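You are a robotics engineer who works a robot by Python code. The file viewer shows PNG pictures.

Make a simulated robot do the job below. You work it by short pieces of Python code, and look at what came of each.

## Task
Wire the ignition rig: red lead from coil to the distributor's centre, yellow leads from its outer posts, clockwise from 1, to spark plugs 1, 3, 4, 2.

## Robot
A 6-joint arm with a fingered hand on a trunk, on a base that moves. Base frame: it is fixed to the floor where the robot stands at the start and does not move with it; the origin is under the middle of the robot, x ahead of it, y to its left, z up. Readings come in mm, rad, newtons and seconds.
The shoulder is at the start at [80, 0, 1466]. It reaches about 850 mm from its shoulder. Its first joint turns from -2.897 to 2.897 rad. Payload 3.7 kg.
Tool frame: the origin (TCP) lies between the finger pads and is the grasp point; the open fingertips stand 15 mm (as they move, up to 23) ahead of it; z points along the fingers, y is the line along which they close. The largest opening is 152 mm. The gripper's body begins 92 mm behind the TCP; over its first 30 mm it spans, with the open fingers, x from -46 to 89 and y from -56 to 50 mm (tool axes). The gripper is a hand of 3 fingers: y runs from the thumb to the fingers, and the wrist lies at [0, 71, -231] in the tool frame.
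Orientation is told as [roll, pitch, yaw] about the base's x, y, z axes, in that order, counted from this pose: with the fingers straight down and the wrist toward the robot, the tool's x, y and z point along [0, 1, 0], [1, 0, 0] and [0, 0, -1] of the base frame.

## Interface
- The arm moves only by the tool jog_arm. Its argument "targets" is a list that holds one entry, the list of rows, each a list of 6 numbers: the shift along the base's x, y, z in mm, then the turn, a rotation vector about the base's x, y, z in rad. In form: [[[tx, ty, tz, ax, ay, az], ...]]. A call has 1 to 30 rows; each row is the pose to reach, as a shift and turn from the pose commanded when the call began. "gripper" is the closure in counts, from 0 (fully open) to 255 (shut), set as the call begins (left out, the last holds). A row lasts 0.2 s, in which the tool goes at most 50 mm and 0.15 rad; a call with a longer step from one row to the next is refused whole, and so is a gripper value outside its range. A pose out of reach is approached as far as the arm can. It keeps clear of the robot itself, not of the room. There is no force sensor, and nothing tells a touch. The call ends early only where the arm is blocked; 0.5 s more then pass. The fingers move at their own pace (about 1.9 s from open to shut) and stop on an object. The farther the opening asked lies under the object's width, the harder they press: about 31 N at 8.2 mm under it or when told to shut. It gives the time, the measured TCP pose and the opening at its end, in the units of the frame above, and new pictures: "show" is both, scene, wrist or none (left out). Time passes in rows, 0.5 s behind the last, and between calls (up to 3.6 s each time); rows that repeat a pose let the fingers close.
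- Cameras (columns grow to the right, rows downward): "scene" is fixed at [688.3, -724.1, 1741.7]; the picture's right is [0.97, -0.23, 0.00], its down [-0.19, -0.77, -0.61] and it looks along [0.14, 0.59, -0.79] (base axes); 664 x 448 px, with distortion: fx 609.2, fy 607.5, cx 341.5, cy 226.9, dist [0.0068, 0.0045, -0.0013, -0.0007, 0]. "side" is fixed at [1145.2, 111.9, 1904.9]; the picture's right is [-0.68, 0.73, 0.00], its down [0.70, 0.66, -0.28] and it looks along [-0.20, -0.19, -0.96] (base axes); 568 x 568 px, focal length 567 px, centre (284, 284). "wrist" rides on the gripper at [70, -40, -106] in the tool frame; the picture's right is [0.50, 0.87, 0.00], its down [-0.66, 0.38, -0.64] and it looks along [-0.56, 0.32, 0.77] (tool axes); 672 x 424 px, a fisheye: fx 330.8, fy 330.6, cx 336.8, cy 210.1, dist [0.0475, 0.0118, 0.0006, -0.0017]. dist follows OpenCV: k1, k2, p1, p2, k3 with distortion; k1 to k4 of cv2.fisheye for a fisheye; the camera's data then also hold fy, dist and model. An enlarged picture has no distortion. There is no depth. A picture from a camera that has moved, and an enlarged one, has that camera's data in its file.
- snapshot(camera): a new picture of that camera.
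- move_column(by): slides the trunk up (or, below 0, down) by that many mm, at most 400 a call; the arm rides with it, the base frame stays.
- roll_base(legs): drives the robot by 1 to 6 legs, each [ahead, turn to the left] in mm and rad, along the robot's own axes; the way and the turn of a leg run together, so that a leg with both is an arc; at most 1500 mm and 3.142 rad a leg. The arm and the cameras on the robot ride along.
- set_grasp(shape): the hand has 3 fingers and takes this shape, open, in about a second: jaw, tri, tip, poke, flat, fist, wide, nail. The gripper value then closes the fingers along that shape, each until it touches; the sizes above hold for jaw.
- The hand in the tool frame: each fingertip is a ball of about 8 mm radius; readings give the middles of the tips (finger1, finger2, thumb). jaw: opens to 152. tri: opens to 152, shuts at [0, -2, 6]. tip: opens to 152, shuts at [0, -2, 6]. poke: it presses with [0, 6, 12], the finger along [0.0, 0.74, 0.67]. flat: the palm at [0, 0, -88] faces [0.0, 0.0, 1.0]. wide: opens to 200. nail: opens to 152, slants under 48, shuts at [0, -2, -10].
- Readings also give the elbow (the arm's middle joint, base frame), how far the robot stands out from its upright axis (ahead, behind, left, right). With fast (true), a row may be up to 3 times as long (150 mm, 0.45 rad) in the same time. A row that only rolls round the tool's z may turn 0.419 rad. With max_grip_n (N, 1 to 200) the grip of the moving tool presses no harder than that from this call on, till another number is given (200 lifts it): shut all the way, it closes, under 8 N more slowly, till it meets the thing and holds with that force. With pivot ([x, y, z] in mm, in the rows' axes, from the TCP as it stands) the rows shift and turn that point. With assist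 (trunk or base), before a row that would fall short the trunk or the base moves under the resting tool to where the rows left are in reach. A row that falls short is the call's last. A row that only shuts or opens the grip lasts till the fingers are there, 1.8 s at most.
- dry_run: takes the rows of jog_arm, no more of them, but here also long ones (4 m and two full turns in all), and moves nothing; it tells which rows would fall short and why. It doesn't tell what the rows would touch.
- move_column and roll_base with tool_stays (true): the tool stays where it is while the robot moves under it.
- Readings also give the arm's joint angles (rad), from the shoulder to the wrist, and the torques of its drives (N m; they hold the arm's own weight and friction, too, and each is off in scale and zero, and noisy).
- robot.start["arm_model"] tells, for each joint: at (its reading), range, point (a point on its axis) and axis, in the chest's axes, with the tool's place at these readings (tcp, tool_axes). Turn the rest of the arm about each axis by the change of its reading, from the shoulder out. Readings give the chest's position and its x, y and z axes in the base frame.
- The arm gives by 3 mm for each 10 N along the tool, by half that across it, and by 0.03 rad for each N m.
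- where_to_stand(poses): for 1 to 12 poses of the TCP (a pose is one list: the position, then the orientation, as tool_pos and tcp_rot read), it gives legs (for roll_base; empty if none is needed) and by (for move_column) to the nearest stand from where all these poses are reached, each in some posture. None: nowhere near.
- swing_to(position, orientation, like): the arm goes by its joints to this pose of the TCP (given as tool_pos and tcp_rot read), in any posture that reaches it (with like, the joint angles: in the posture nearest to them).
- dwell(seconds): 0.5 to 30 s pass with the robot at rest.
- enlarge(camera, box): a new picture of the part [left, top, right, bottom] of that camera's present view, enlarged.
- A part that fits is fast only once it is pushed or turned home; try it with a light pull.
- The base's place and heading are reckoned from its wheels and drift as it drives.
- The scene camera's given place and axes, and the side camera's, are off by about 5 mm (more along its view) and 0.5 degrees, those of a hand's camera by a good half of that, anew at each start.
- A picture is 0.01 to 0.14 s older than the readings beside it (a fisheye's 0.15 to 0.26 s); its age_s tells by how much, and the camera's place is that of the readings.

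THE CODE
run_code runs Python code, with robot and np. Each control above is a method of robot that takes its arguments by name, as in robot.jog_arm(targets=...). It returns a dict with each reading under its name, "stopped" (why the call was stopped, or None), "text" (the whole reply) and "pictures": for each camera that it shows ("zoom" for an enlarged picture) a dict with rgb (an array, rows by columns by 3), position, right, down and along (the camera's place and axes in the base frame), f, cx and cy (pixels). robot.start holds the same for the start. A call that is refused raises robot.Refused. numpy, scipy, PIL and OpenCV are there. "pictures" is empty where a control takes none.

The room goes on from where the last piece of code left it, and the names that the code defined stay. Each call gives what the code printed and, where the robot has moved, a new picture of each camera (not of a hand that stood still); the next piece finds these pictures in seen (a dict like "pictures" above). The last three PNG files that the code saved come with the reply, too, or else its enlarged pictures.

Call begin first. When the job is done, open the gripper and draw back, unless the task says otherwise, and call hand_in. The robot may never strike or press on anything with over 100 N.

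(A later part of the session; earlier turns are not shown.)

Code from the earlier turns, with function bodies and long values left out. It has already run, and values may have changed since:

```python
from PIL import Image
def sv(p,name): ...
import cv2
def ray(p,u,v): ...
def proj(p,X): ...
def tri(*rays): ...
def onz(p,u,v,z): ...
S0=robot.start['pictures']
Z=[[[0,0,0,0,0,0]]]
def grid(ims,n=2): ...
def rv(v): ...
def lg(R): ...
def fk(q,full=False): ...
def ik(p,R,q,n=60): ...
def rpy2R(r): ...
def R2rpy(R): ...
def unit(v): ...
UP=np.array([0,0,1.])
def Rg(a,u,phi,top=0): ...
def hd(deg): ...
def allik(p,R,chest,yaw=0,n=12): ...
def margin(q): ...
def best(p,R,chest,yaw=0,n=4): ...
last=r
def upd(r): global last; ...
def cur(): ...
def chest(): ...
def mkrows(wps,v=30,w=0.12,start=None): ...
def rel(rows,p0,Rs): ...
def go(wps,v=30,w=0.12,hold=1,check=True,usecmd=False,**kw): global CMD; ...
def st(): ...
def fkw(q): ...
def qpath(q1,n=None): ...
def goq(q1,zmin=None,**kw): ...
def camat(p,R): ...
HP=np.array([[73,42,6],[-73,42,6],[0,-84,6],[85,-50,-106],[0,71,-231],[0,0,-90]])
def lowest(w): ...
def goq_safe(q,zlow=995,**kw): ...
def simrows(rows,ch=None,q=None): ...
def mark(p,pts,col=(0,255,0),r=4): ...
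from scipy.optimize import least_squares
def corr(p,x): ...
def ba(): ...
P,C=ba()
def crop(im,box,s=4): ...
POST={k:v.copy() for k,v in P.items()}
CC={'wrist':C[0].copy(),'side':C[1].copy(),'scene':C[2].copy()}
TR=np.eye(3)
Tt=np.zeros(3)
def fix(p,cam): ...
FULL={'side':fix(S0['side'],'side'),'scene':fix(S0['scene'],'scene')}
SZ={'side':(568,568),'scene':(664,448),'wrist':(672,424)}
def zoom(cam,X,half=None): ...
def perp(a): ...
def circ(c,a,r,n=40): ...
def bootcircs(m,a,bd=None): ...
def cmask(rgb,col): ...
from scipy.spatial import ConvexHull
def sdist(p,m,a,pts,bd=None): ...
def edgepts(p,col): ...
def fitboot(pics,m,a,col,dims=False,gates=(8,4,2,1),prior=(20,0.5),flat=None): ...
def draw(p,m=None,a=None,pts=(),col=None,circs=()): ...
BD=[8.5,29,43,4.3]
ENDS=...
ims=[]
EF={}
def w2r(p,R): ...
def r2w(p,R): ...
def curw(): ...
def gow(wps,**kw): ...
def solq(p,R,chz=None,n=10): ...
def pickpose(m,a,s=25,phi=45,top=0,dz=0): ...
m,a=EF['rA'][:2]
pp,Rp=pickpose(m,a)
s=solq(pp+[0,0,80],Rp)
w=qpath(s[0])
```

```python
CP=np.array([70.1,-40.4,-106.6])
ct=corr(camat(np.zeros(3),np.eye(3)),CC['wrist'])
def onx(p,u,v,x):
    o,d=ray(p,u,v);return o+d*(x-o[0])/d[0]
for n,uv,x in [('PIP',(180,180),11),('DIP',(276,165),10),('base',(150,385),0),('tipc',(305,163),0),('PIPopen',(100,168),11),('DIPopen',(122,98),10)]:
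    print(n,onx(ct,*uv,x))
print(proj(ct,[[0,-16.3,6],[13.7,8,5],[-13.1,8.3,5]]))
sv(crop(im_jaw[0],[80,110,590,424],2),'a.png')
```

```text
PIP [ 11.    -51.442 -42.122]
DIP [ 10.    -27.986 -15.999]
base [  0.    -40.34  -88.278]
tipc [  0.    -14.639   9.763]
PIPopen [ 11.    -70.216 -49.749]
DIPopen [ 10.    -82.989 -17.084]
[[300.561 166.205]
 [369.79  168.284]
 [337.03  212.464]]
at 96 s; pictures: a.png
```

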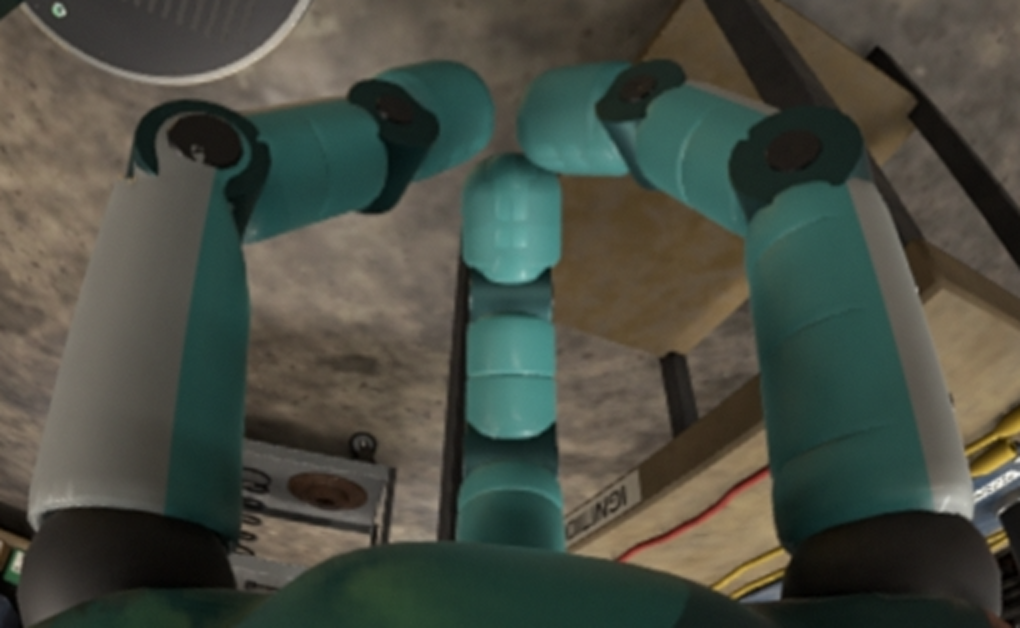

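```python
ZT=818.0
def handspheres(r=20):
    S=[]
    for ang in (30,150,270):
        d=hd(ang)
        pts=[(r,6,9),(r+12*(1-max(0,r-30)/55),-15,11.5),(47+0.28*r,-44,13),(36,-92,15)]
        for (a,b) in zip(pts[:-1],pts[1:]):
            for s in (0,.33,.66):
                v=np.array(a)*(1-s)+np.array(b)*s;S.append([*(d*v[0]+UP*v[1]),v[2]])
        S.append([*(d*32+UP*-108),22])
    S+=[[0,0,-125,40],[75,-43,-110,20],[0,20,-170,45],[0,71,-231,65]]
    return np.array(S)
def dcyl(X,c,r,z0,z1):
    dr=np.linalg.norm(X[:,:2]-c[:2],axis=1)-r;dz=np.maximum(z0-X[:,2],X[:,2]-z1)
    return np.where((dr>0)&(dz>0),np.hypot(dr,dz),np.maximum(dr,dz))
def dbox(X,c,h,yaw):
    Y=np.abs((X-c)@rv([0,0,yaw]))-h
    return np.linalg.norm(np.maximum(Y,0),axis=1)+np.minimum(Y.max(1),0)
YAW=0.039
DONE=set()
def obst(X,skip=()):
    o={'table':dbox(X,np.array([949,-79,ZT-15]),np.array([290,398,15]),YAW),
       'plate':dbox(X,np.array([1012,-82,ZT+4]),np.array([103,312,5]),YAW),
       'cap':dcyl(X,POST['c'],53,ZT,POST['p1'][2]-28),'coilbody':dcyl(X,POST['coil'],30,ZT,POST['coil'][2]-29),
       'block':dbox(X,(POST['s1']+POST['s4'])/2*[1,1,0]+[0,0,843],np.array([33,140,28]),YAW)}
    for n,p in POST.items():
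        if n in skip: continue
        o[n]=np.minimum(dcyl(X,p,8.5,p[2]-40,p[2]+20),dcyl(X,p,4,p[2],p[2]+60)) if n in DONE else dcyl(X,p,5.5,p[2]-40,p[2])
    return o
def clear(wps,r=20,skip=()):
    if isinstance(wps,tuple): wps=[wps]
    S=handspheres(r);out={}
    for p,R in wps:
        for n,d in obst(p+S[:,:3]@R.T,skip).items(): out[n]=min(out.get(n,1e9),float((d-S[:,3]).min()))
    return sorted([(round(v,1),k) for k,v in out.items()])[:3]
def gqw(q,r=30,need=15,**kw):
    w=qpath(q);c=clear([r2w(*x) for x in w],r)
    if c[0][0]<need: raise Exception(f'clearance {c}')
    return go(w,v=45,w=0.14,**kw)
PHI=40
m=EF['rA'][0].copy();m[2]=826.5
pp,Rp=pickpose(m,a,s=24,phi=PHI)
print(clear((pp,Rp),20),clear((pp,Rp),26))
s=solq(pp+[0,0,60],Rp);print(s,solq(pp,Rp))
upd(robot.jog_arm(targets=Z,gripper=190))
gqw(s[0]);gow((pp+[0,0,60],Rp));st()
```

```text
[(-1.2, 'table'), (149.1, 'plate'), (191.2, 'cap')] [(-3.5, 'table'), (147.5, 'plate'), (191.2, 'cap')]
[array([ 0.013, -0.025,  0.   ,  1.198,  1.545, -1.633,  1.173])] [array([ 0.013,  0.151,  0.   ,  0.674,  1.525, -1.62 ,  0.824])]
pos [690.5, 213.9, 898.0] rot [-0.001, 0.88, -1.526] gap 39.2 tips [[23.4, 14.0, 5.5], [-24.0, 14.1, 6.2], [-1.0, -27.9, 6.3]]
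  q [0.017, -0.021, 0.0, 1.189, 1.548, -1.641, 1.166] tq [0.23, 4.83, -0.57, 4.25, 0.67, -0.32, 0.09] chest [366.0, -0.2, 1466.9] base [365.9, -0.3, -0.01] elbow [473.6, -0.2, 1124.6]
at 106 s; pictures: scene, wrist, side
```

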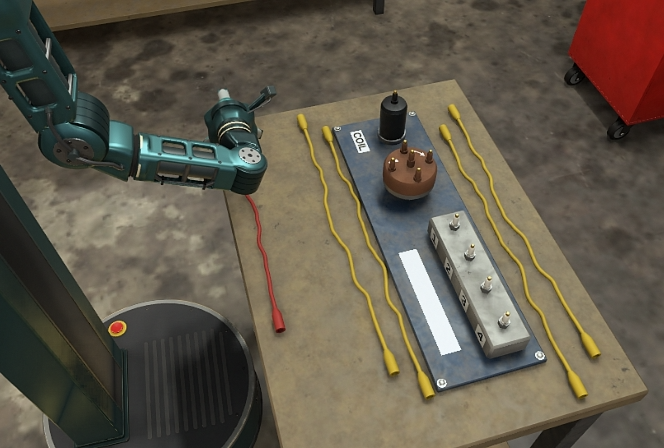

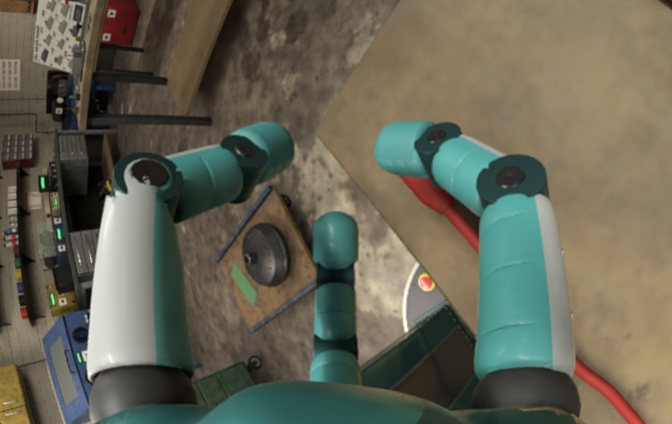

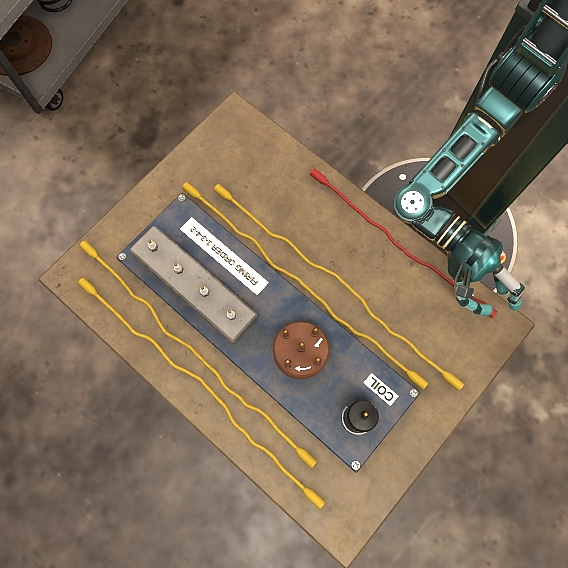

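```python
def cutout(p,X,h=160,**kw):
    u=proj(p,X).astype(int);im=cv2.copyMakeBorder(draw(p,**kw),h,h,h,h,cv2.BORDER_CONSTANT)
    u=np.clip(u,0,[p['rgb'].shape[1],p['rgb'].shape[0]])
    return im[u[1]:u[1]+2*h,u[0]:u[0]+2*h]
pics=[]
for off in ([0,-35,28],[-25,-10,30]):
    gow((pp+off,Rp),gripper=150);upd(robot.dwell(seconds=0.5))
    pics.append(zoom('wrist',m-a*20))
pics.append(zoom('side',m))
f=fitboot(pics[:2],m,a,'red',prior=(20,0.1));print(f)
f2=fitboot(pics,m,a,'red',prior=(20,0.1));print(f2,EF['rA'])
sv(grid([draw(p,f[0],f[1],col='red') for p in pics],3),'a.png')
```

```text
(array([691.473, 235.183, 827.442]), array([-0.019,  0.999,  0.032]), ([278, 202], 0.09))
(array([691.311, 235.492, 827.085]), array([-0.019,  0.999,  0.03 ]), ([277, 201, 52], 0.13)) (array([689.502, 236.26 , 825.123]), array([-0.043,  0.999, -0.024]), ([139, 84], 0.17))
at 109 s; pictures: scene, wrist, side
```

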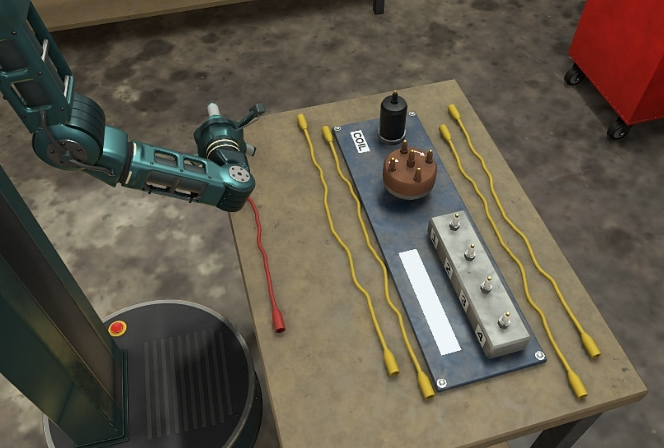

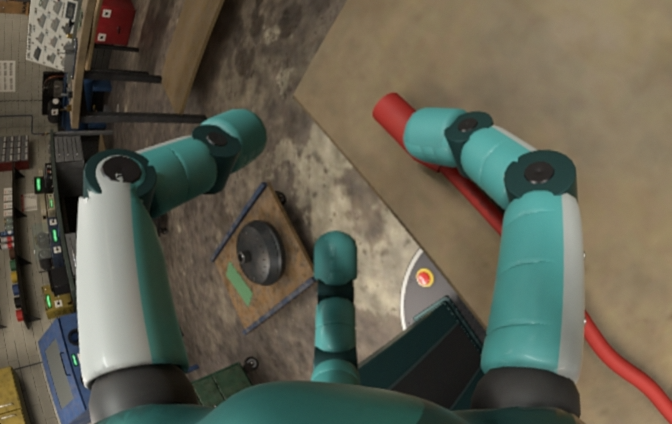

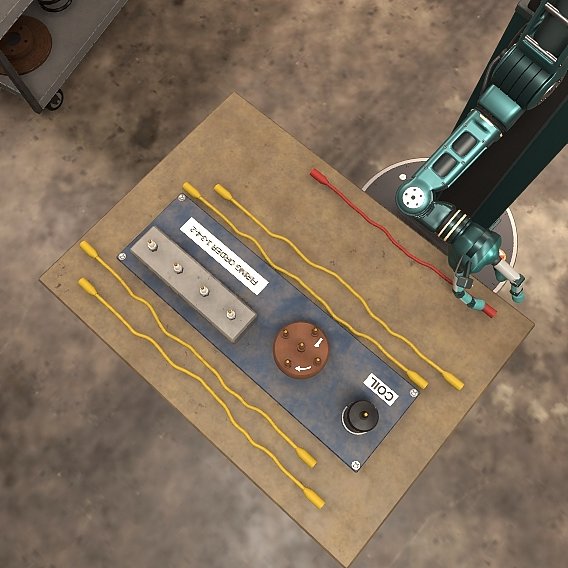

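```python
_sv=sv
def sv(p,name):
    im=p['rgb'] if isinstance(p,dict) else p
    s=min(1,1400/im.shape[1],1400/im.shape[0])
    if s<1: im=cv2.resize(im,None,fx=s,fy=s,interpolation=cv2.INTER_AREA)
    Image.fromarray(im).save(name)
m=np.array([691.4,235.3,826.7]);a=unit([-0.03,1,0])
pp,Rp=pickpose(m,a,s=24,phi=PHI)
gow((pp+[0,0,30],Rp),gripper=195,hold=2)
gow((pp+[0,0,3],Rp),v=8,hold=2,usecmd=True);st()
pa=zoom('wrist',m-a*20,70)
gow((pp+[0,0,0.5],Rp),v=0.6,hold=2,usecmd=True,gripper=255,max_grip_n=10);st()
upd(robot.dwell(seconds=0.8));st()
pb=zoom('wrist',m-a*20,70);pc=zoom('side',m)
sv(grid([draw(pa,m,a),draw(pb,m,a),draw(pc,m,a)]),'a.png')
```

```text
pos [692.4, 213.1, 841.7] rot [0.004, 0.879, -1.533] gap 35.5 tips [[22.4, 13.0, 6.3], [-21.7, 12.7, 6.0], [-0.7, -26.2, 6.2]]
  q [0.017, 0.136, 0.0, 0.717, 1.532, -1.623, 0.852] tq [0.32, 4.37, -0.6, 2.68, -0.36, 0.43, 0.09] chest [364.4, -0.3, 1467.3] base [365.9, -0.3, -0.01] elbow [525.7, -3.6, 1133.4]
pos [692.5, 213.3, 840.7] rot [0.004, 0.879, -1.531] gap 11.2 tips [[14.4, 8.3, 5.3], [-14.0, 7.7, 5.2], [0.2, -5.6, 3.8]]
  q [0.021, 0.143, 0.0, 0.696, 1.529, -1.627, 0.838] tq [0.14, 4.57, -0.76, 2.44, -0.48, 0.69, 0.05] chest [364.5, -0.1, 1467.2] base [365.9, -0.3, -0.01] elbow [529.3, -1.0, 1132.7]
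pos [692.5, 213.3, 840.7] rot [0.004, 0.879, -1.531] gap 11.2 tips [[14.4, 8.3, 5.3], [-14.0, 7.7, 5.2], [0.2, -5.6, 3.8]]
  q [0.021, 0.143, 0.0, 0.696, 1.529, -1.627, 0.838] tq [0.25, 4.57, -0.46, 2.57, -0.48, 0.66, 0.06] chest [364.5, 0.0, 1467.2] base [365.9, -0.3, -0.01] elbow [529.5, -3.2, 1130.4]
at 116 s; pictures: scene, wrist, side, a.png
```

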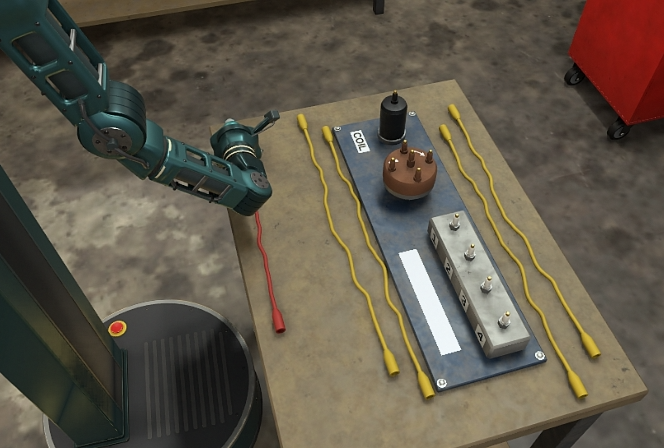

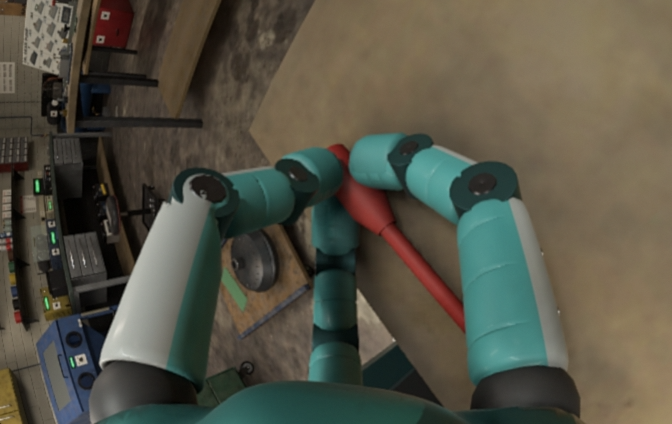

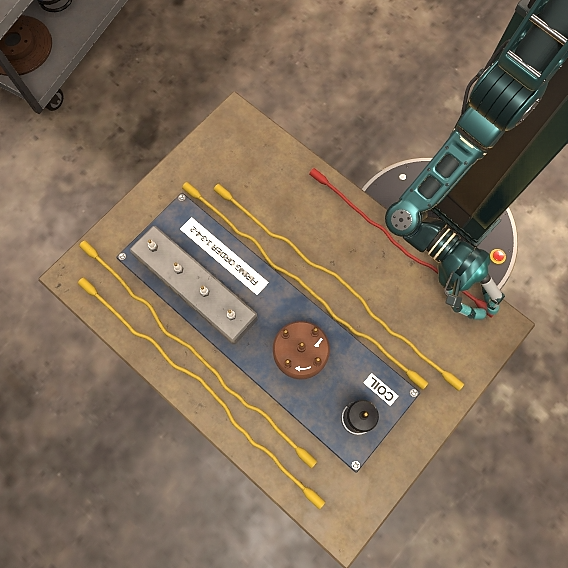

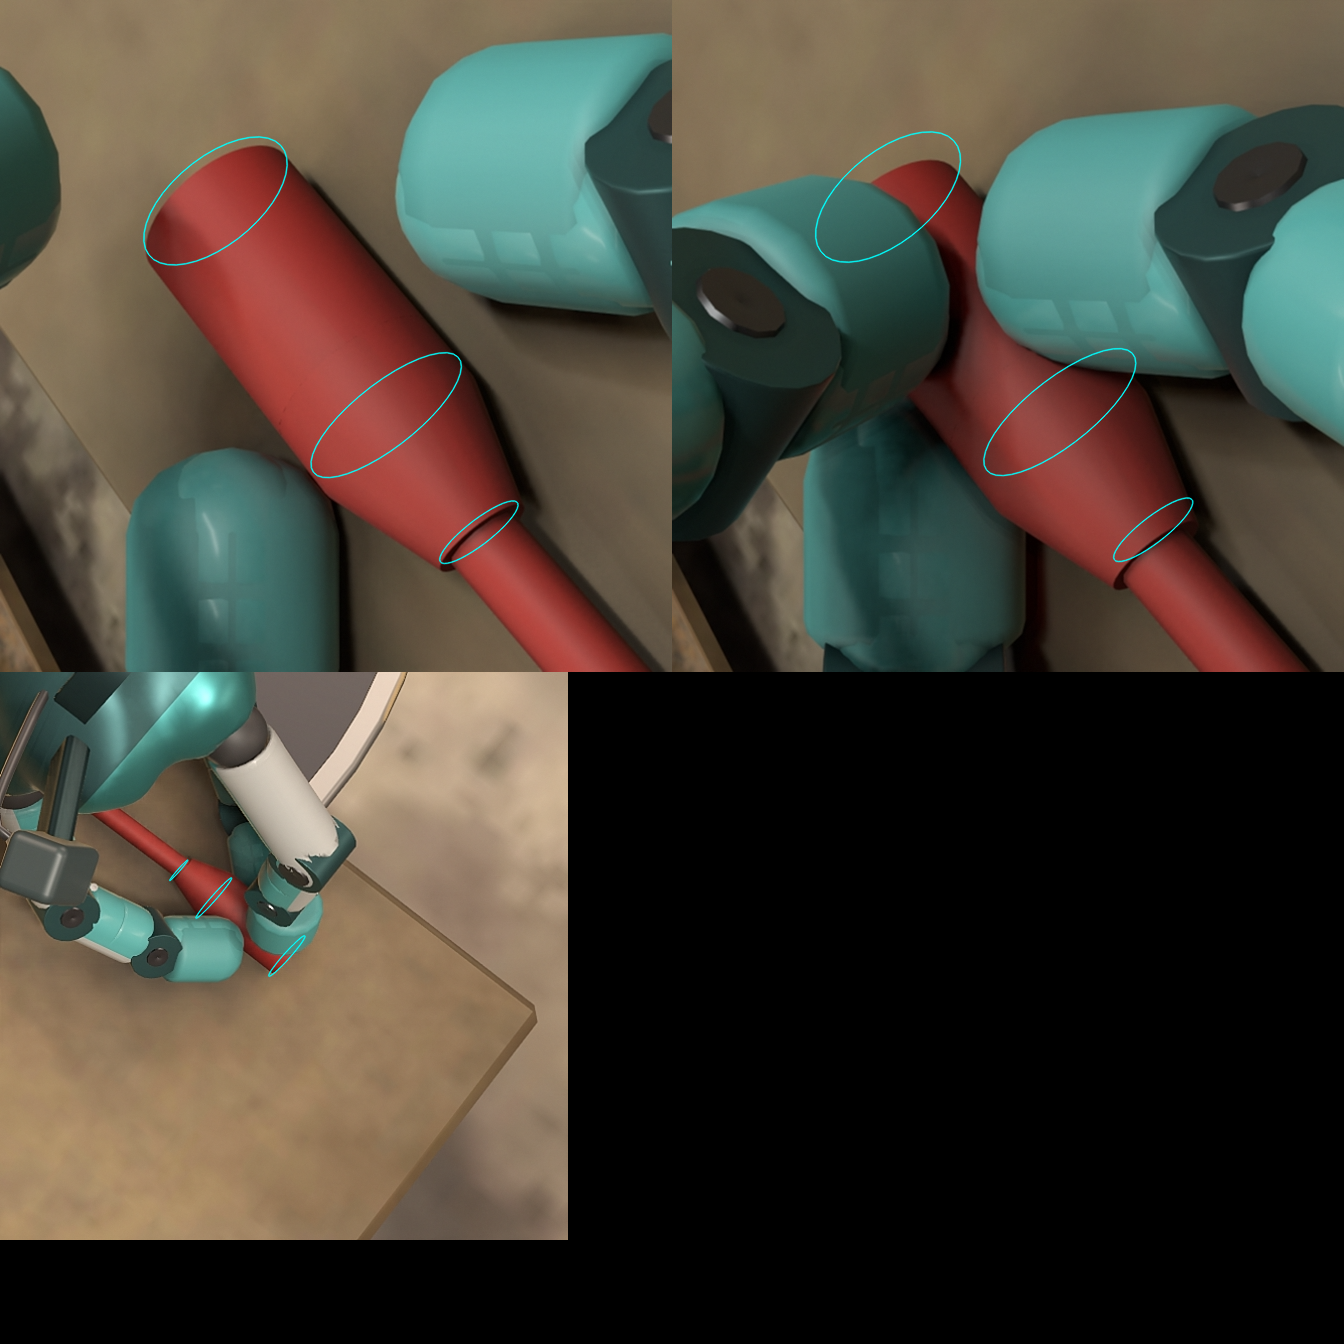

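```python
gow((pp+[0,0,22],Rp),v=2,hold=2,usecmd=True);st()
pb=zoom('wrist',m-a*20+[0,0,18],70);pc=zoom('side',m)
sv(grid([draw(pb,m+[0,0,18],a),draw(pc,m+[0,0,18],a)]),'a.png')
```

```text
pos [692.7, 213.7, 859.7] rot [0.0, 0.874, -1.534] gap 0.0 tips [[7.2, 3.9, 5.9], [-6.9, 3.8, 6.7], [0.2, -5.6, 7.4]]
  q [0.019, 0.066, 0.0, 0.911, 1.534, -1.628, 0.976] tq [0.22, 5.5, -0.65, 3.41, 0.64, -0.53, 0.03] chest [365.6, 0.2, 1466.1] base [365.9, -0.3, -0.01] elbow [505.0, -5.3, 1127.5]
at 119 s; pictures: scene, wrist, side, a.png
```

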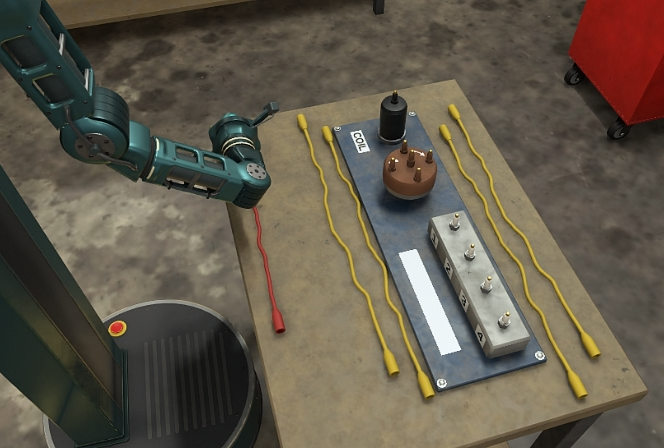

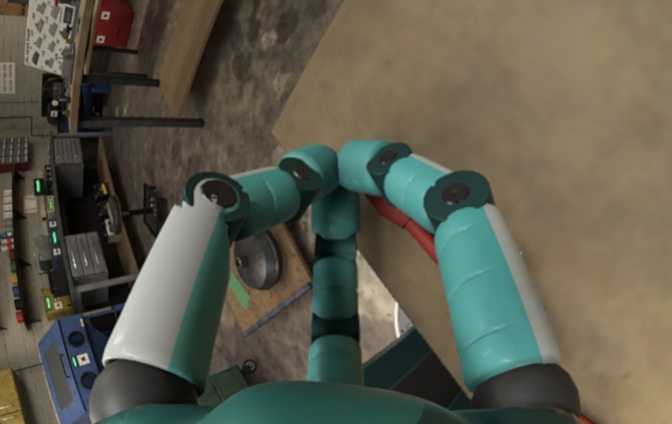

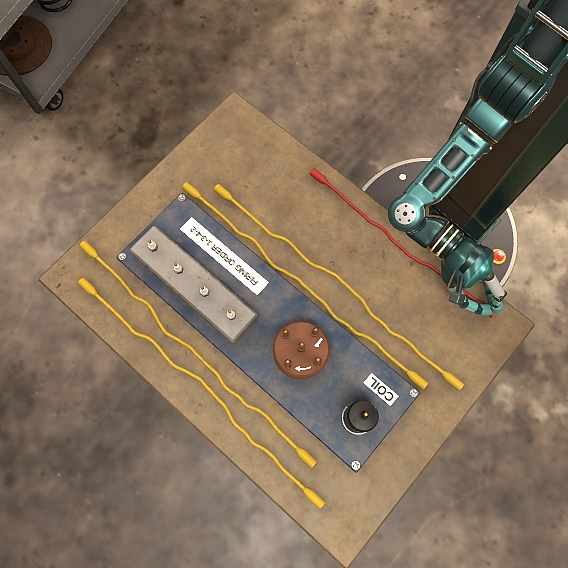

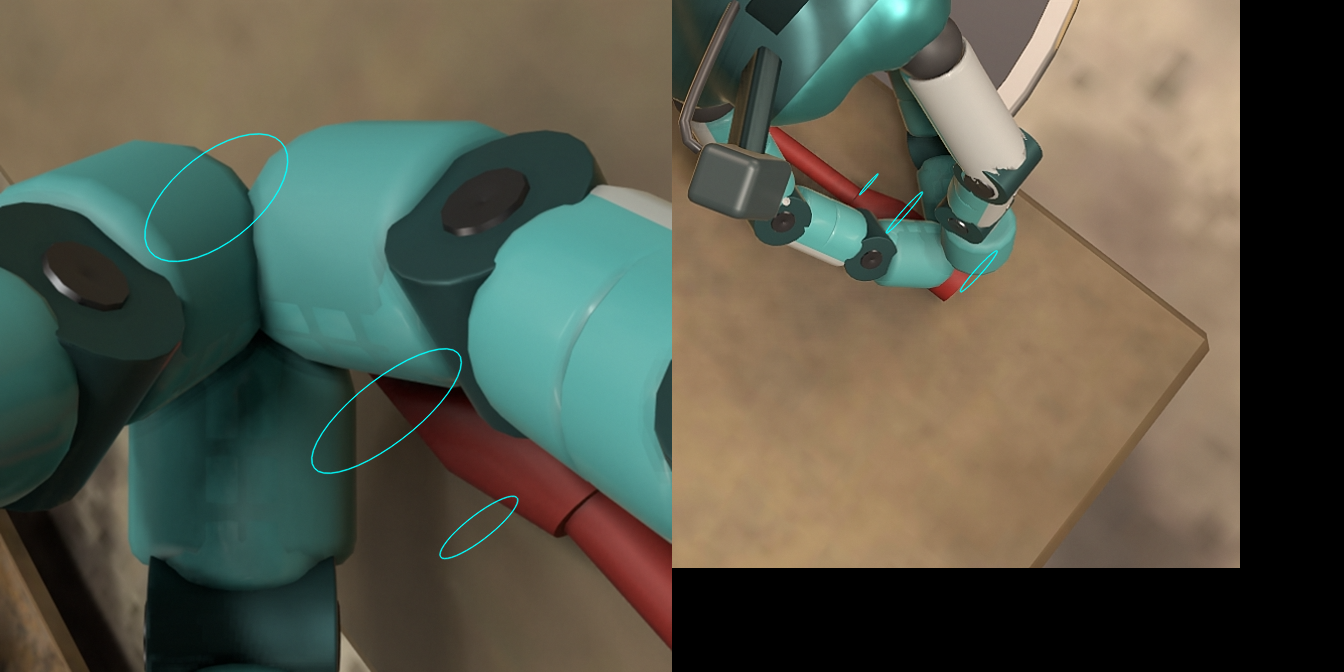

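```python
ZB=826.7
gow((pp+[0,-35,30],Rp),gripper=150,hold=3);upd(robot.dwell(seconds=0.5))
p1=zoom('wrist',m-a*20);p2=zoom('side',m)
f=fitboot([p1,p2],m,a,'red',prior=(20,0.5),flat=ZB);print(f)
sv(grid([draw(p,f[0],f[1],col='red') for p in (p1,p2)]),'a.png')
```

```text
(array([691.355, 235.349, 825.526]), array([-0.023,  0.999,  0.027]), ([273, 27], 0.08))
at 120 s; pictures: scene, wrist, side, a.png
```

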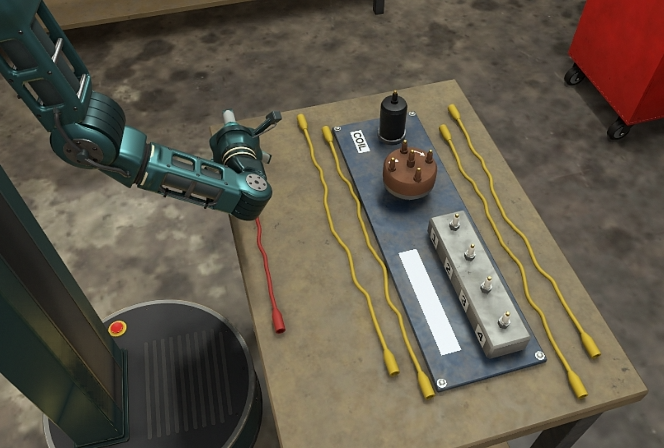

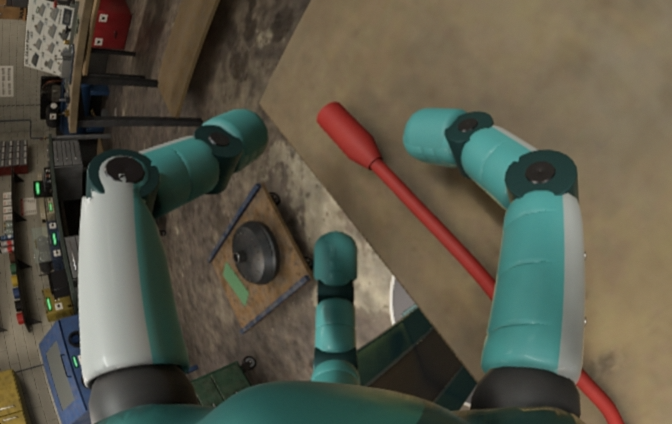

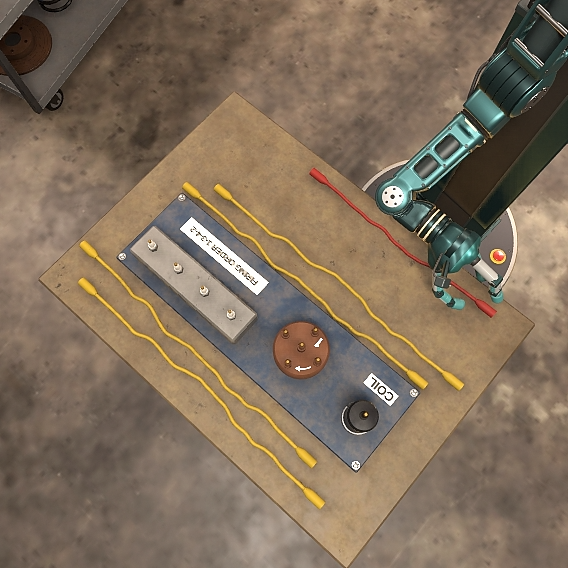

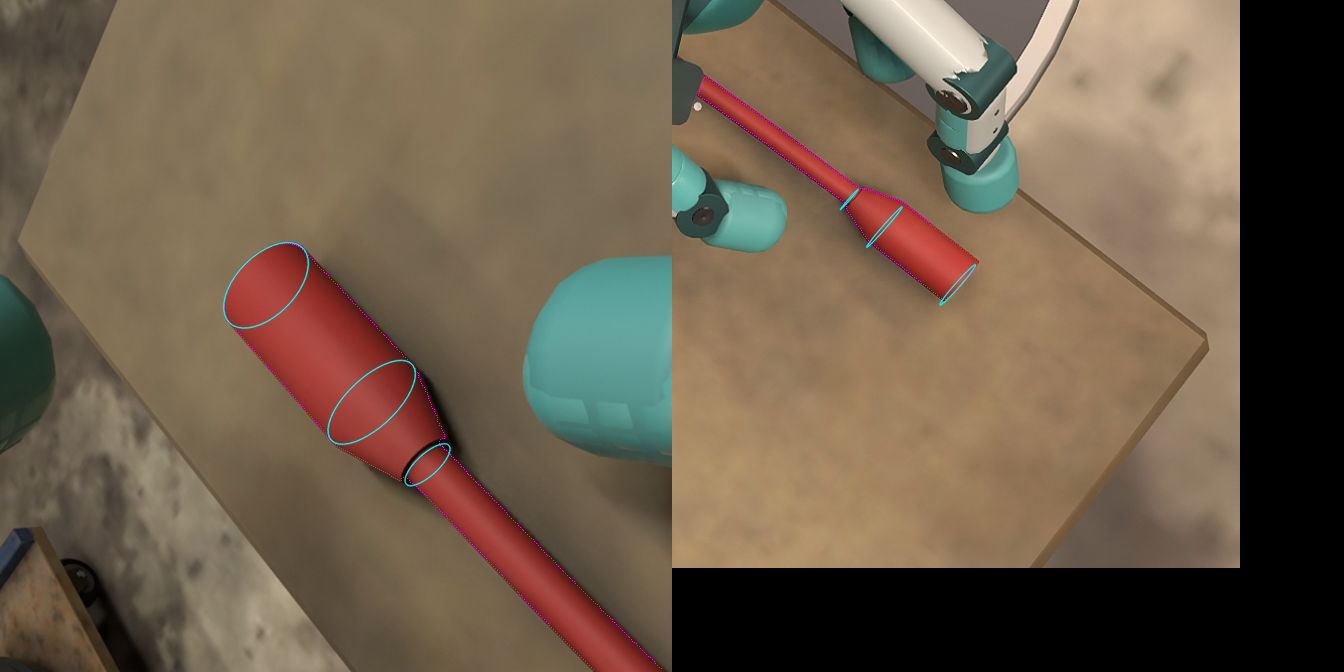

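```python
m=np.array([691.35,235.3,826.7]);a=unit([-0.025,1,0])
pp,Rp=pickpose(m,a,s=22,phi=PHI);pp=pp+[-0.8,0,0]
gow((pp+[0,0,25],Rp),gripper=208,hold=3,max_grip_n=200)
gow((pp+[0,0,1],Rp),v=5,hold=2,usecmd=True);st()
pa=zoom('wrist',m-a*20,70)
gow((pp+[0,0,-0.5],Rp),v=0.6,hold=2,usecmd=True,gripper=231);st()
pb=zoom('wrist',m-a*20,70)
gow((pp+[0,0,22],Rp),v=2,hold=2,usecmd=True);st()
pc=zoom('wrist',m-a*20+[0,0,20],70);pd=zoom('side',m)
sv(grid([draw(pa,m,a),draw(pb,m,a),draw(pc,m+[0,0,21],a),draw(pd,m+[0,0,21],a)]),'a.png')
```

```text
pos [693.7, 215.2, 840.7] rot [0.004, 0.877, -1.541] gap 28.1 tips [[18.2, 10.0, 6.7], [-18.4, 10.7, 4.3], [-0.1, -21.7, 6.3]]
  q [0.019, 0.136, 0.0, 0.705, 1.538, -1.616, 0.838] tq [0.09, 4.79, -0.31, 2.2, -0.44, 0.75, 0.02] chest [364.5, -0.2, 1467.5] base [365.9, -0.3, -0.01] elbow [525.5, -3.2, 1131.7]
pos [692.4, 214.6, 838.6] rot [0.003, 0.879, -1.54] gap 19.8 tips [[13.2, 8.0, 4.9], [-13.2, 7.6, 3.3], [-0.1, -5.9, 0.1]]
  q [0.017, 0.145, 0.0, 0.677, 1.538, -1.616, 0.82] tq [0.3, 4.71, -0.63, 2.61, -0.38, 0.67, 0.01] chest [364.6, -0.0, 1467.5] base [365.9, -0.3, -0.01] elbow [529.5, -2.5, 1132.9]
pos [691.6, 215.6, 859.1] rot [0.004, 0.873, -1.544] gap 18.6 tips [[13.2, 8.6, 4.1], [-13.2, 7.6, 3.3], [-0.3, -7.9, 1.5]]
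  q [0.012, 0.059, 0.0, 0.915, 1.545, -1.614, 0.972] tq [0.02, 5.2, -0.56, 3.72, 0.67, -0.53, 0.05] chest [365.6, -0.6, 1466.4] base [365.9, -0.3, -0.01] elbow [501.7, -1.4, 1127.8]
at 129 s; pictures: scene, wrist, side, a.png
```

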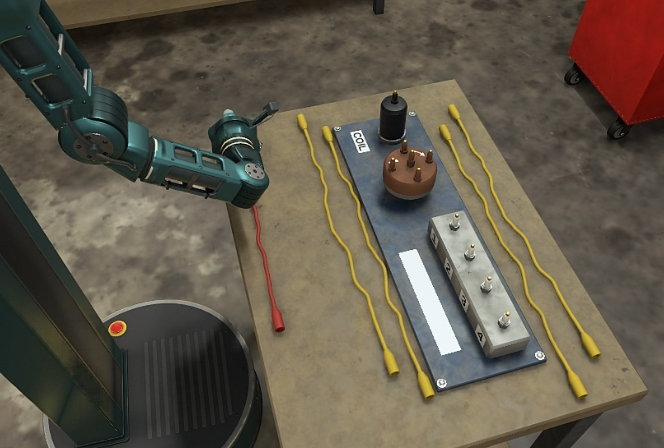

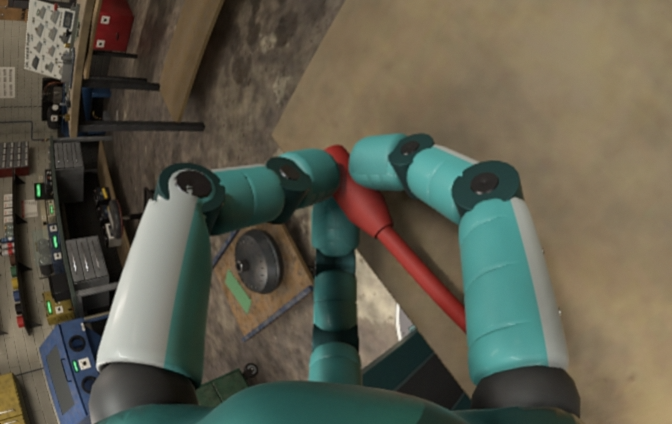

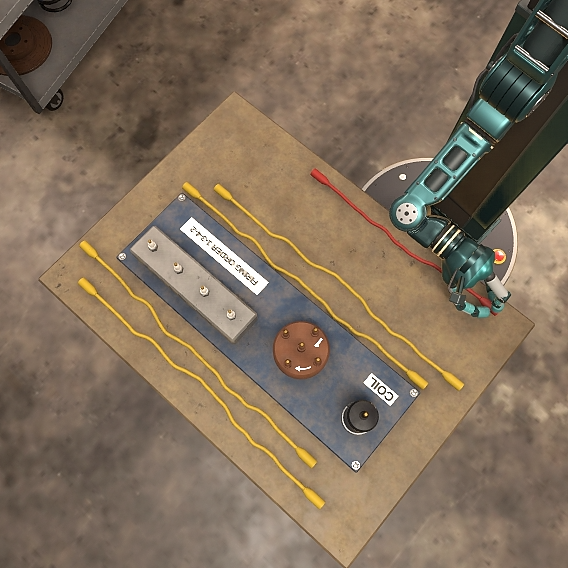

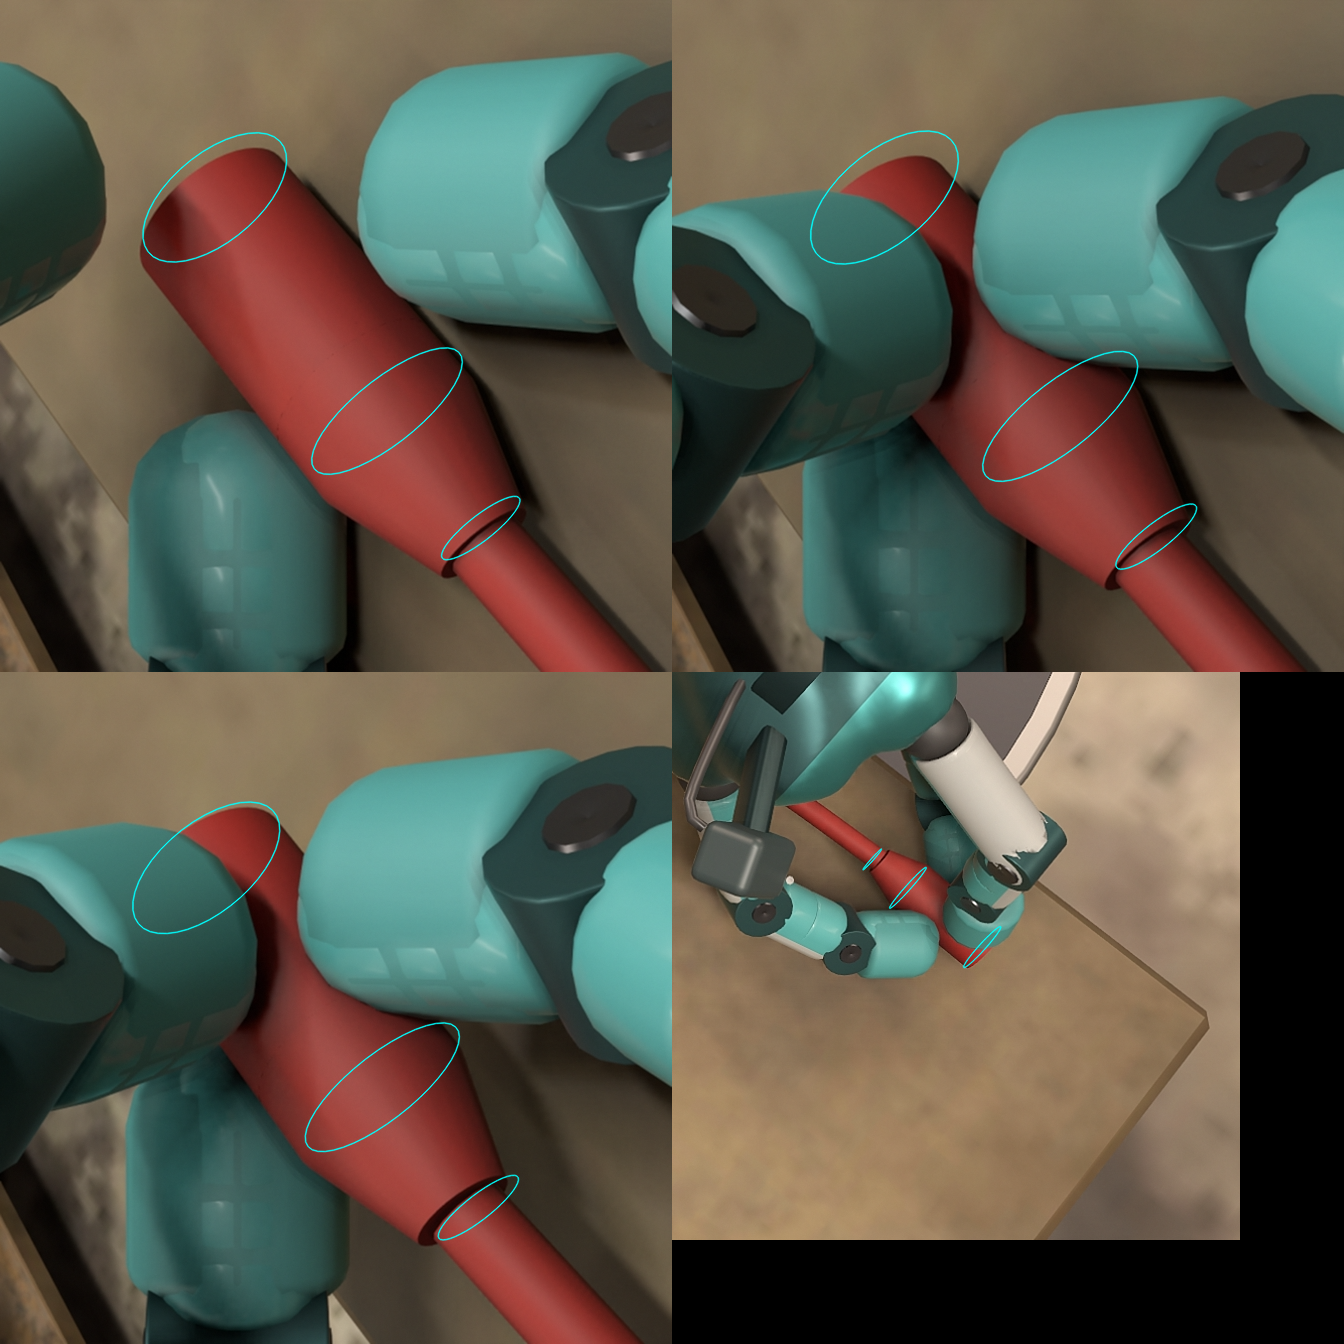

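```python
def toolfromcam(p):
    # p: corrected wrist picture (world) -> tool pose in world
    A=np.stack([p['right'],p['down'],p['along']],1);A0=np.stack([ct['right'],ct['down'],ct['along']],1)
    R=A@A0.T;return p['position']-R@ct['position'],R
def inhand(mt,at,col,cams=('side',),show=True,prior=(10,0.3),extra=()):
    p,R=curw();m=p+R@mt;a=R@at
    pw=zoom('wrist',m-a*18,70);p,R=toolfromcam(pw);m=p+R@mt;a=R@at
    pics=[pw]+[zoom(c,m-a*18) for c in cams]
    f=fitboot(pics,m,a,col,prior=prior,gates=(4,2,1,0.6))
    mt2=R.T@(f[0]-p);at2=R.T@f[1]
    print('inhand',mt2,at2,'phi',np.degrees(np.arctan2(-at2[1],at2[2])).round(1),'world',f[0],f[1],f[2])
    ims=[draw(x,f[0],f[1],col=col,pts=extra) for x in pics]
    if show: sv(grid(ims),'a.png')
    return mt2,at2,f,ims,pics
BD=[8.5,29,42.5,4.8]
p,R=curw();mt=R.T@(m+[0,0,21]-p);at=R.T@a;print(mt,at)
mt,at,f,_,_=inhand(mt,at,'red')
gow((pp+[20,-20,80],Rp),v=6,hold=2);st()
mt,at,f,i1,_=inhand(mt,at,'red')
upd(robot.dwell(seconds=5));st()
mt,at,f,i2,_=inhand(mt,at,'red')
sv(grid(i1+i2),'a.png')
```

```text
[ 0.188 -3.922 22.421] [-0.001 -0.643  0.766]
inhand [-0.45  -3.271 22.757] [ 0.007 -0.625  0.78 ] phi 38.7 world [690.477 235.636 846.951] [-0.016  1.    -0.021] ([211, 48], 0.1)
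pos [711.1, 194.8, 916.9] rot [0.001, 0.877, -1.544] gap 18.9 tips [[14.7, 8.6, 4.3], [-12.8, 8.4, 4.0], [-0.3, -7.9, 1.5]]
  q [0.091, 0.0, 0.0, 1.25, 1.532, -1.693, 1.244] tq [-0.24, 5.17, -0.58, 3.99, 0.78, -0.21, 0.02] chest [365.6, -0.6, 1466.4] base [365.9, -0.3, -0.01] elbow [478.7, -3.9, 1124.0]
inhand [ 0.175 -4.398 22.472] [ 0.082 -0.727  0.682] phi 46.8 world [709.626 215.259 904.649] [0.057 0.991 0.12 ] ([237, 48], 0.19)
pos [711.1, 194.8, 916.9] rot [0.001, 0.877, -1.544] gap 19.3 tips [[12.8, 8.5, 4.3], [-12.8, 8.4, 4.0], [0.4, -8.6, 0.9]]
  q [0.091, 0.0, 0.0, 1.25, 1.532, -1.693, 1.244] tq [0.0, 4.91, -0.27, 4.48, 0.81, -0.19, 0.05] chest [365.6, -0.6, 1466.4] base [365.9, -0.3, -0.01] elbow [478.7, -3.9, 1124.0]
inhand [ 0.515 -4.569 21.608] [ 0.054 -0.744  0.666] phi 48.2 world [709.991 214.699 905.333] [0.029 0.989 0.143] ([220, 34], 0.14)
at 145 s; pictures: scene, wrist, side, a.png
```

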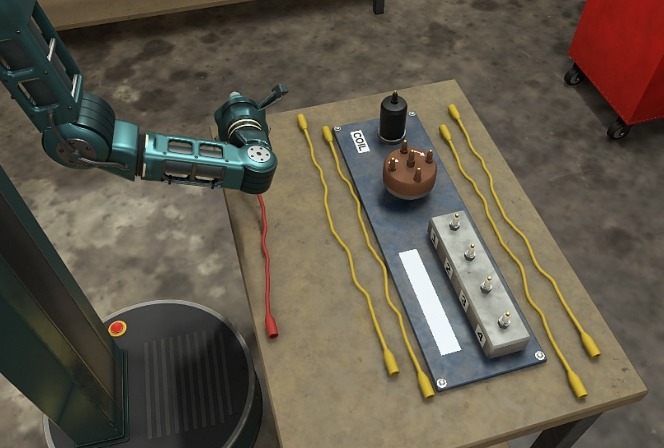

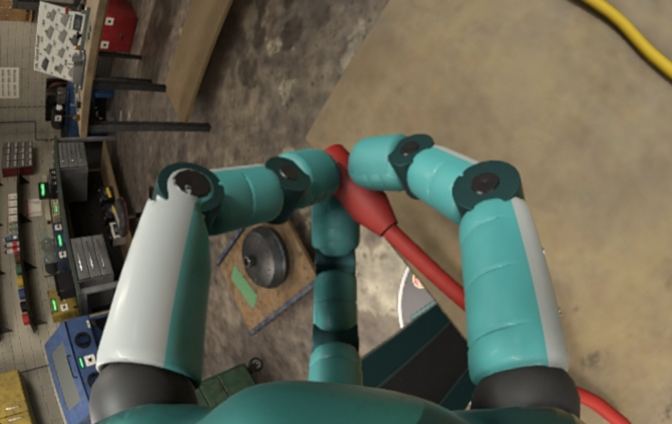

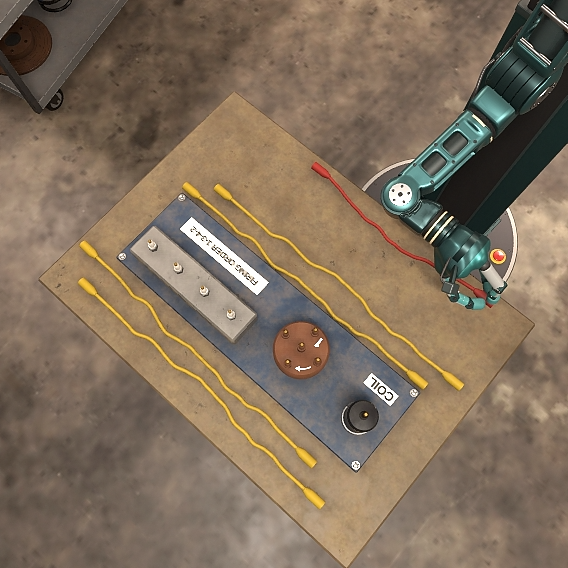

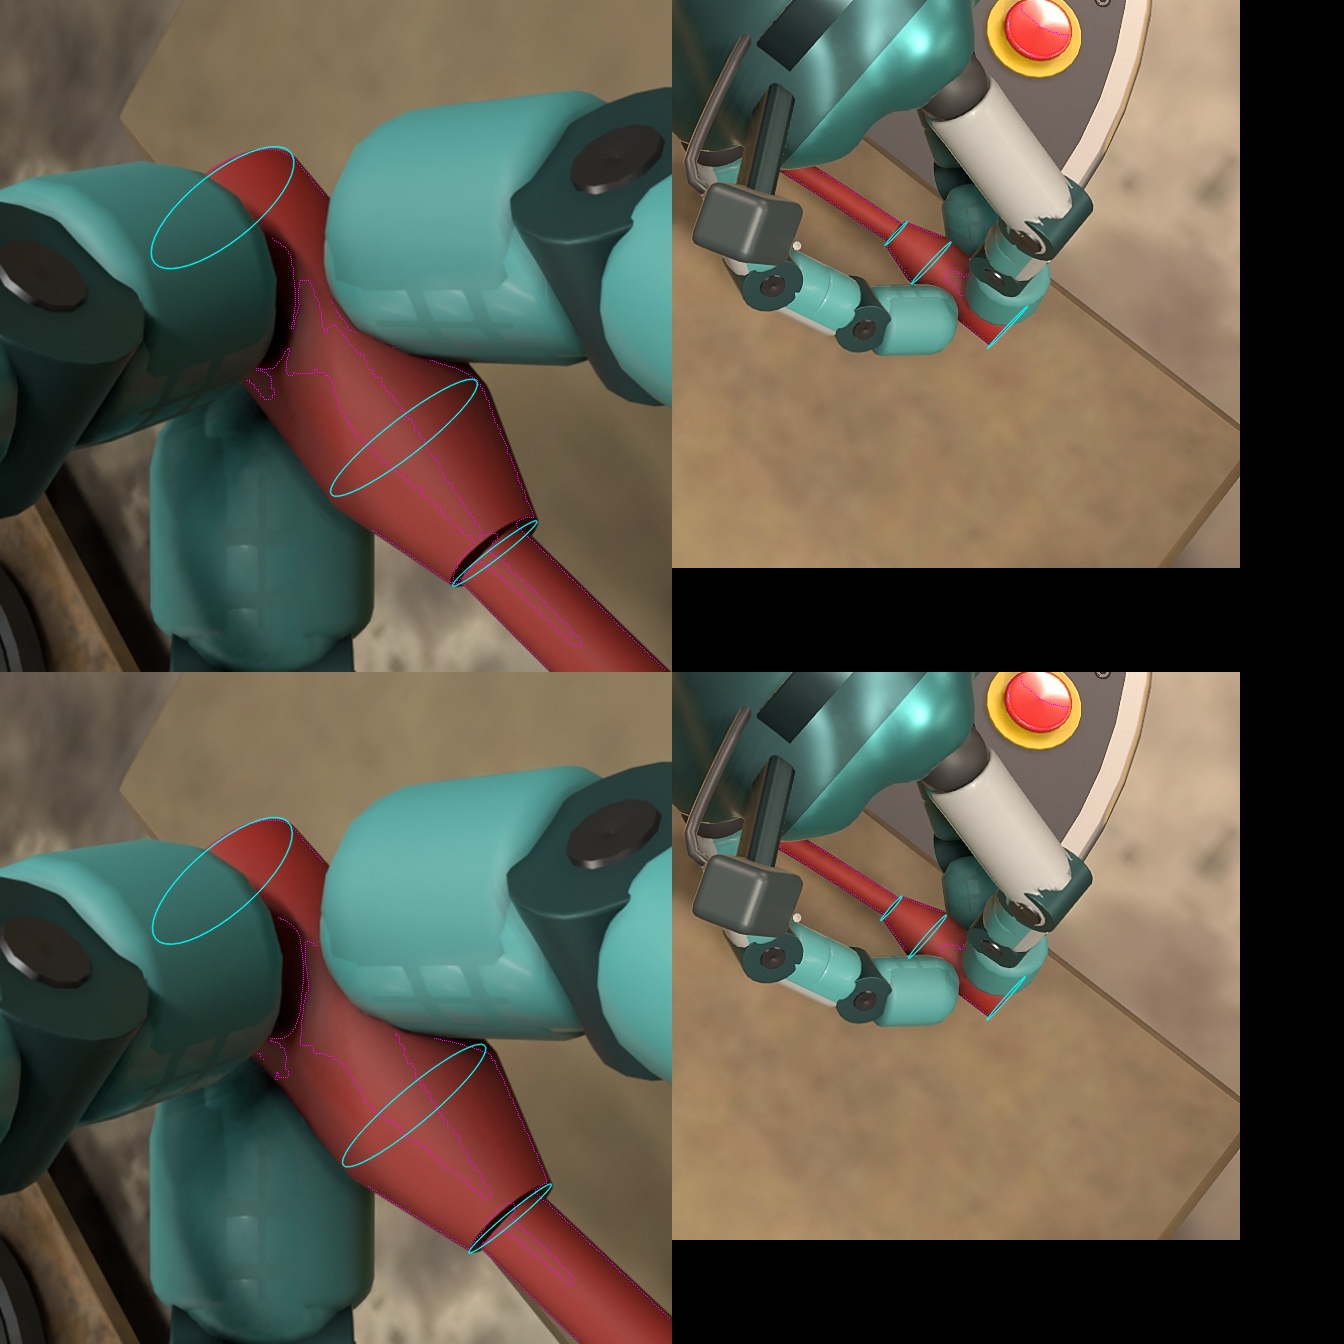

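```python
def align(u,v):
    u=unit(u);v=unit(v);c=np.cross(u,v);s=np.linalg.norm(c)
    return np.eye(3) if s<1e-9 else rv(c/s*np.arctan2(s,u@v))
def Rins(at,udeg,top=0,down=-UP):
    R=Rg(down,hd(udeg),45,top); return align(R@at,down)@R
def insp(mt,at,X,udeg,top=0,down=-UP):
    R=Rins(at,udeg,top,down);return np.array(X,float)-R@mt,R
def simw(wps,chz=None,v=30,w=0.12):
    rows=mkrows([w2r(*x) for x in wps],v,w)
    c=chest()[0].copy();q=None
    if chz:
        c[2]=chz; q,e=ik(chest()[1].T@(cur()[0]-c),chest()[1].T@cur()[1],last['joint angles'],200)
    return simrows(rows,c,q),clear([r2w(*x) for x in rows],16)
for ud in (120,135,150,165):
    for chz in (1467,1430,1390):
        A=insp(mt,at,POST['coil']+[0,0,30],ud);B=insp(mt,at,POST['coil']-[0,0,24],ud)
        M=(np.array([830,200,1000.]),rv(0.5*lg(A[1]@curw()[1].T))@curw()[1])
        print(ud,chz,simw([M,A,B],chz))
```

```text
120 1467 ((False, 14, array([-0.519,  0.94 ,  0.   ,  0.497, -0.035, -1.458,  1.578])), [(-2.1, 'coilbody'), (-0.8, 'coil'), (90.1, 'table')])
120 1430 ((False, 14, array([-0.52 ,  1.087,  0.   ,  0.29 , -0.038, -1.401,  1.584])), [(-2.1, 'coilbody'), (-0.8, 'coil'), (90.1, 'table')])
120 1390 ((False, 15, array([-0.535,  1.03 ,  0.   ,  0.54 , -0.136, -1.616,  1.56 ])), [(-2.1, 'coilbody'), (-0.8, 'coil'), (90.1, 'table')])
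135 1467 ((False, 15, array([-0.531,  0.878,  0.   ,  0.575, -0.145, -1.46 ,  1.313])), [(-2.1, 'coilbody'), (-0.8, 'coil'), (89.9, 'table')])
135 1430 ((False, 16, array([-0.532,  1.162,  0.   ,  0.035, -0.162, -1.135,  1.369])), [(-2.1, 'coilbody'), (-0.8, 'coil'), (89.9, 'table')])
135 1390 ((False, 7, array([-0.317,  0.428,  0.   ,  1.804,  0.82 , -2.007,  1.855])), [(-2.1, 'coilbody'), (-0.8, 'coil'), (89.9, 'table')])
150 1467 ((False, 19, array([-0.511,  0.909,  0.   ,  0.273, -0.158, -1.157,  1.08 ])), [(-2.1, 'coilbody'), (-0.8, 'coil'), (88.6, 'table')])
150 1430 ((True, 0.016536712123156994, array([-0.512,  0.814,  0.   ,  0.611, -0.152, -1.398,  1.045])), [(-2.1, 'coilbody'), (-0.8, 'coil'), (88.6, 'table')])
150 1390 ((False, 8, array([-0.303,  0.416,  0.   ,  1.816,  0.857, -2.007,  1.721])), [(-2.1, 'coilbody'), (-0.8, 'coil'), (88.6, 'table')])
165 1467 ((True, 0.07213538532142283, array([-0.471,  0.689,  0.   ,  0.717, -0.139, -1.336,  0.746])), [(-2.1, 'coilbody'), (-0.8, 'coil'), (88.5, 'table')])
165 1430 ((False, 9, array([-0.311,  0.4  ,  0.   ,  1.685,  0.737, -2.007,  1.38 ])), [(-2.1, 'coilbody'), (-0.8, 'coil'), (88.5, 'table')])
165 1390 ((False, 7, array([-0.241,  0.354,  0.   ,  1.828,  0.985, -2.007,  1.623])), [(-2.1, 'coilbody'), (-0.8, 'coil'), (88.5, 'table')])
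at 145 s; pictures: none, as the robot has not moved
```

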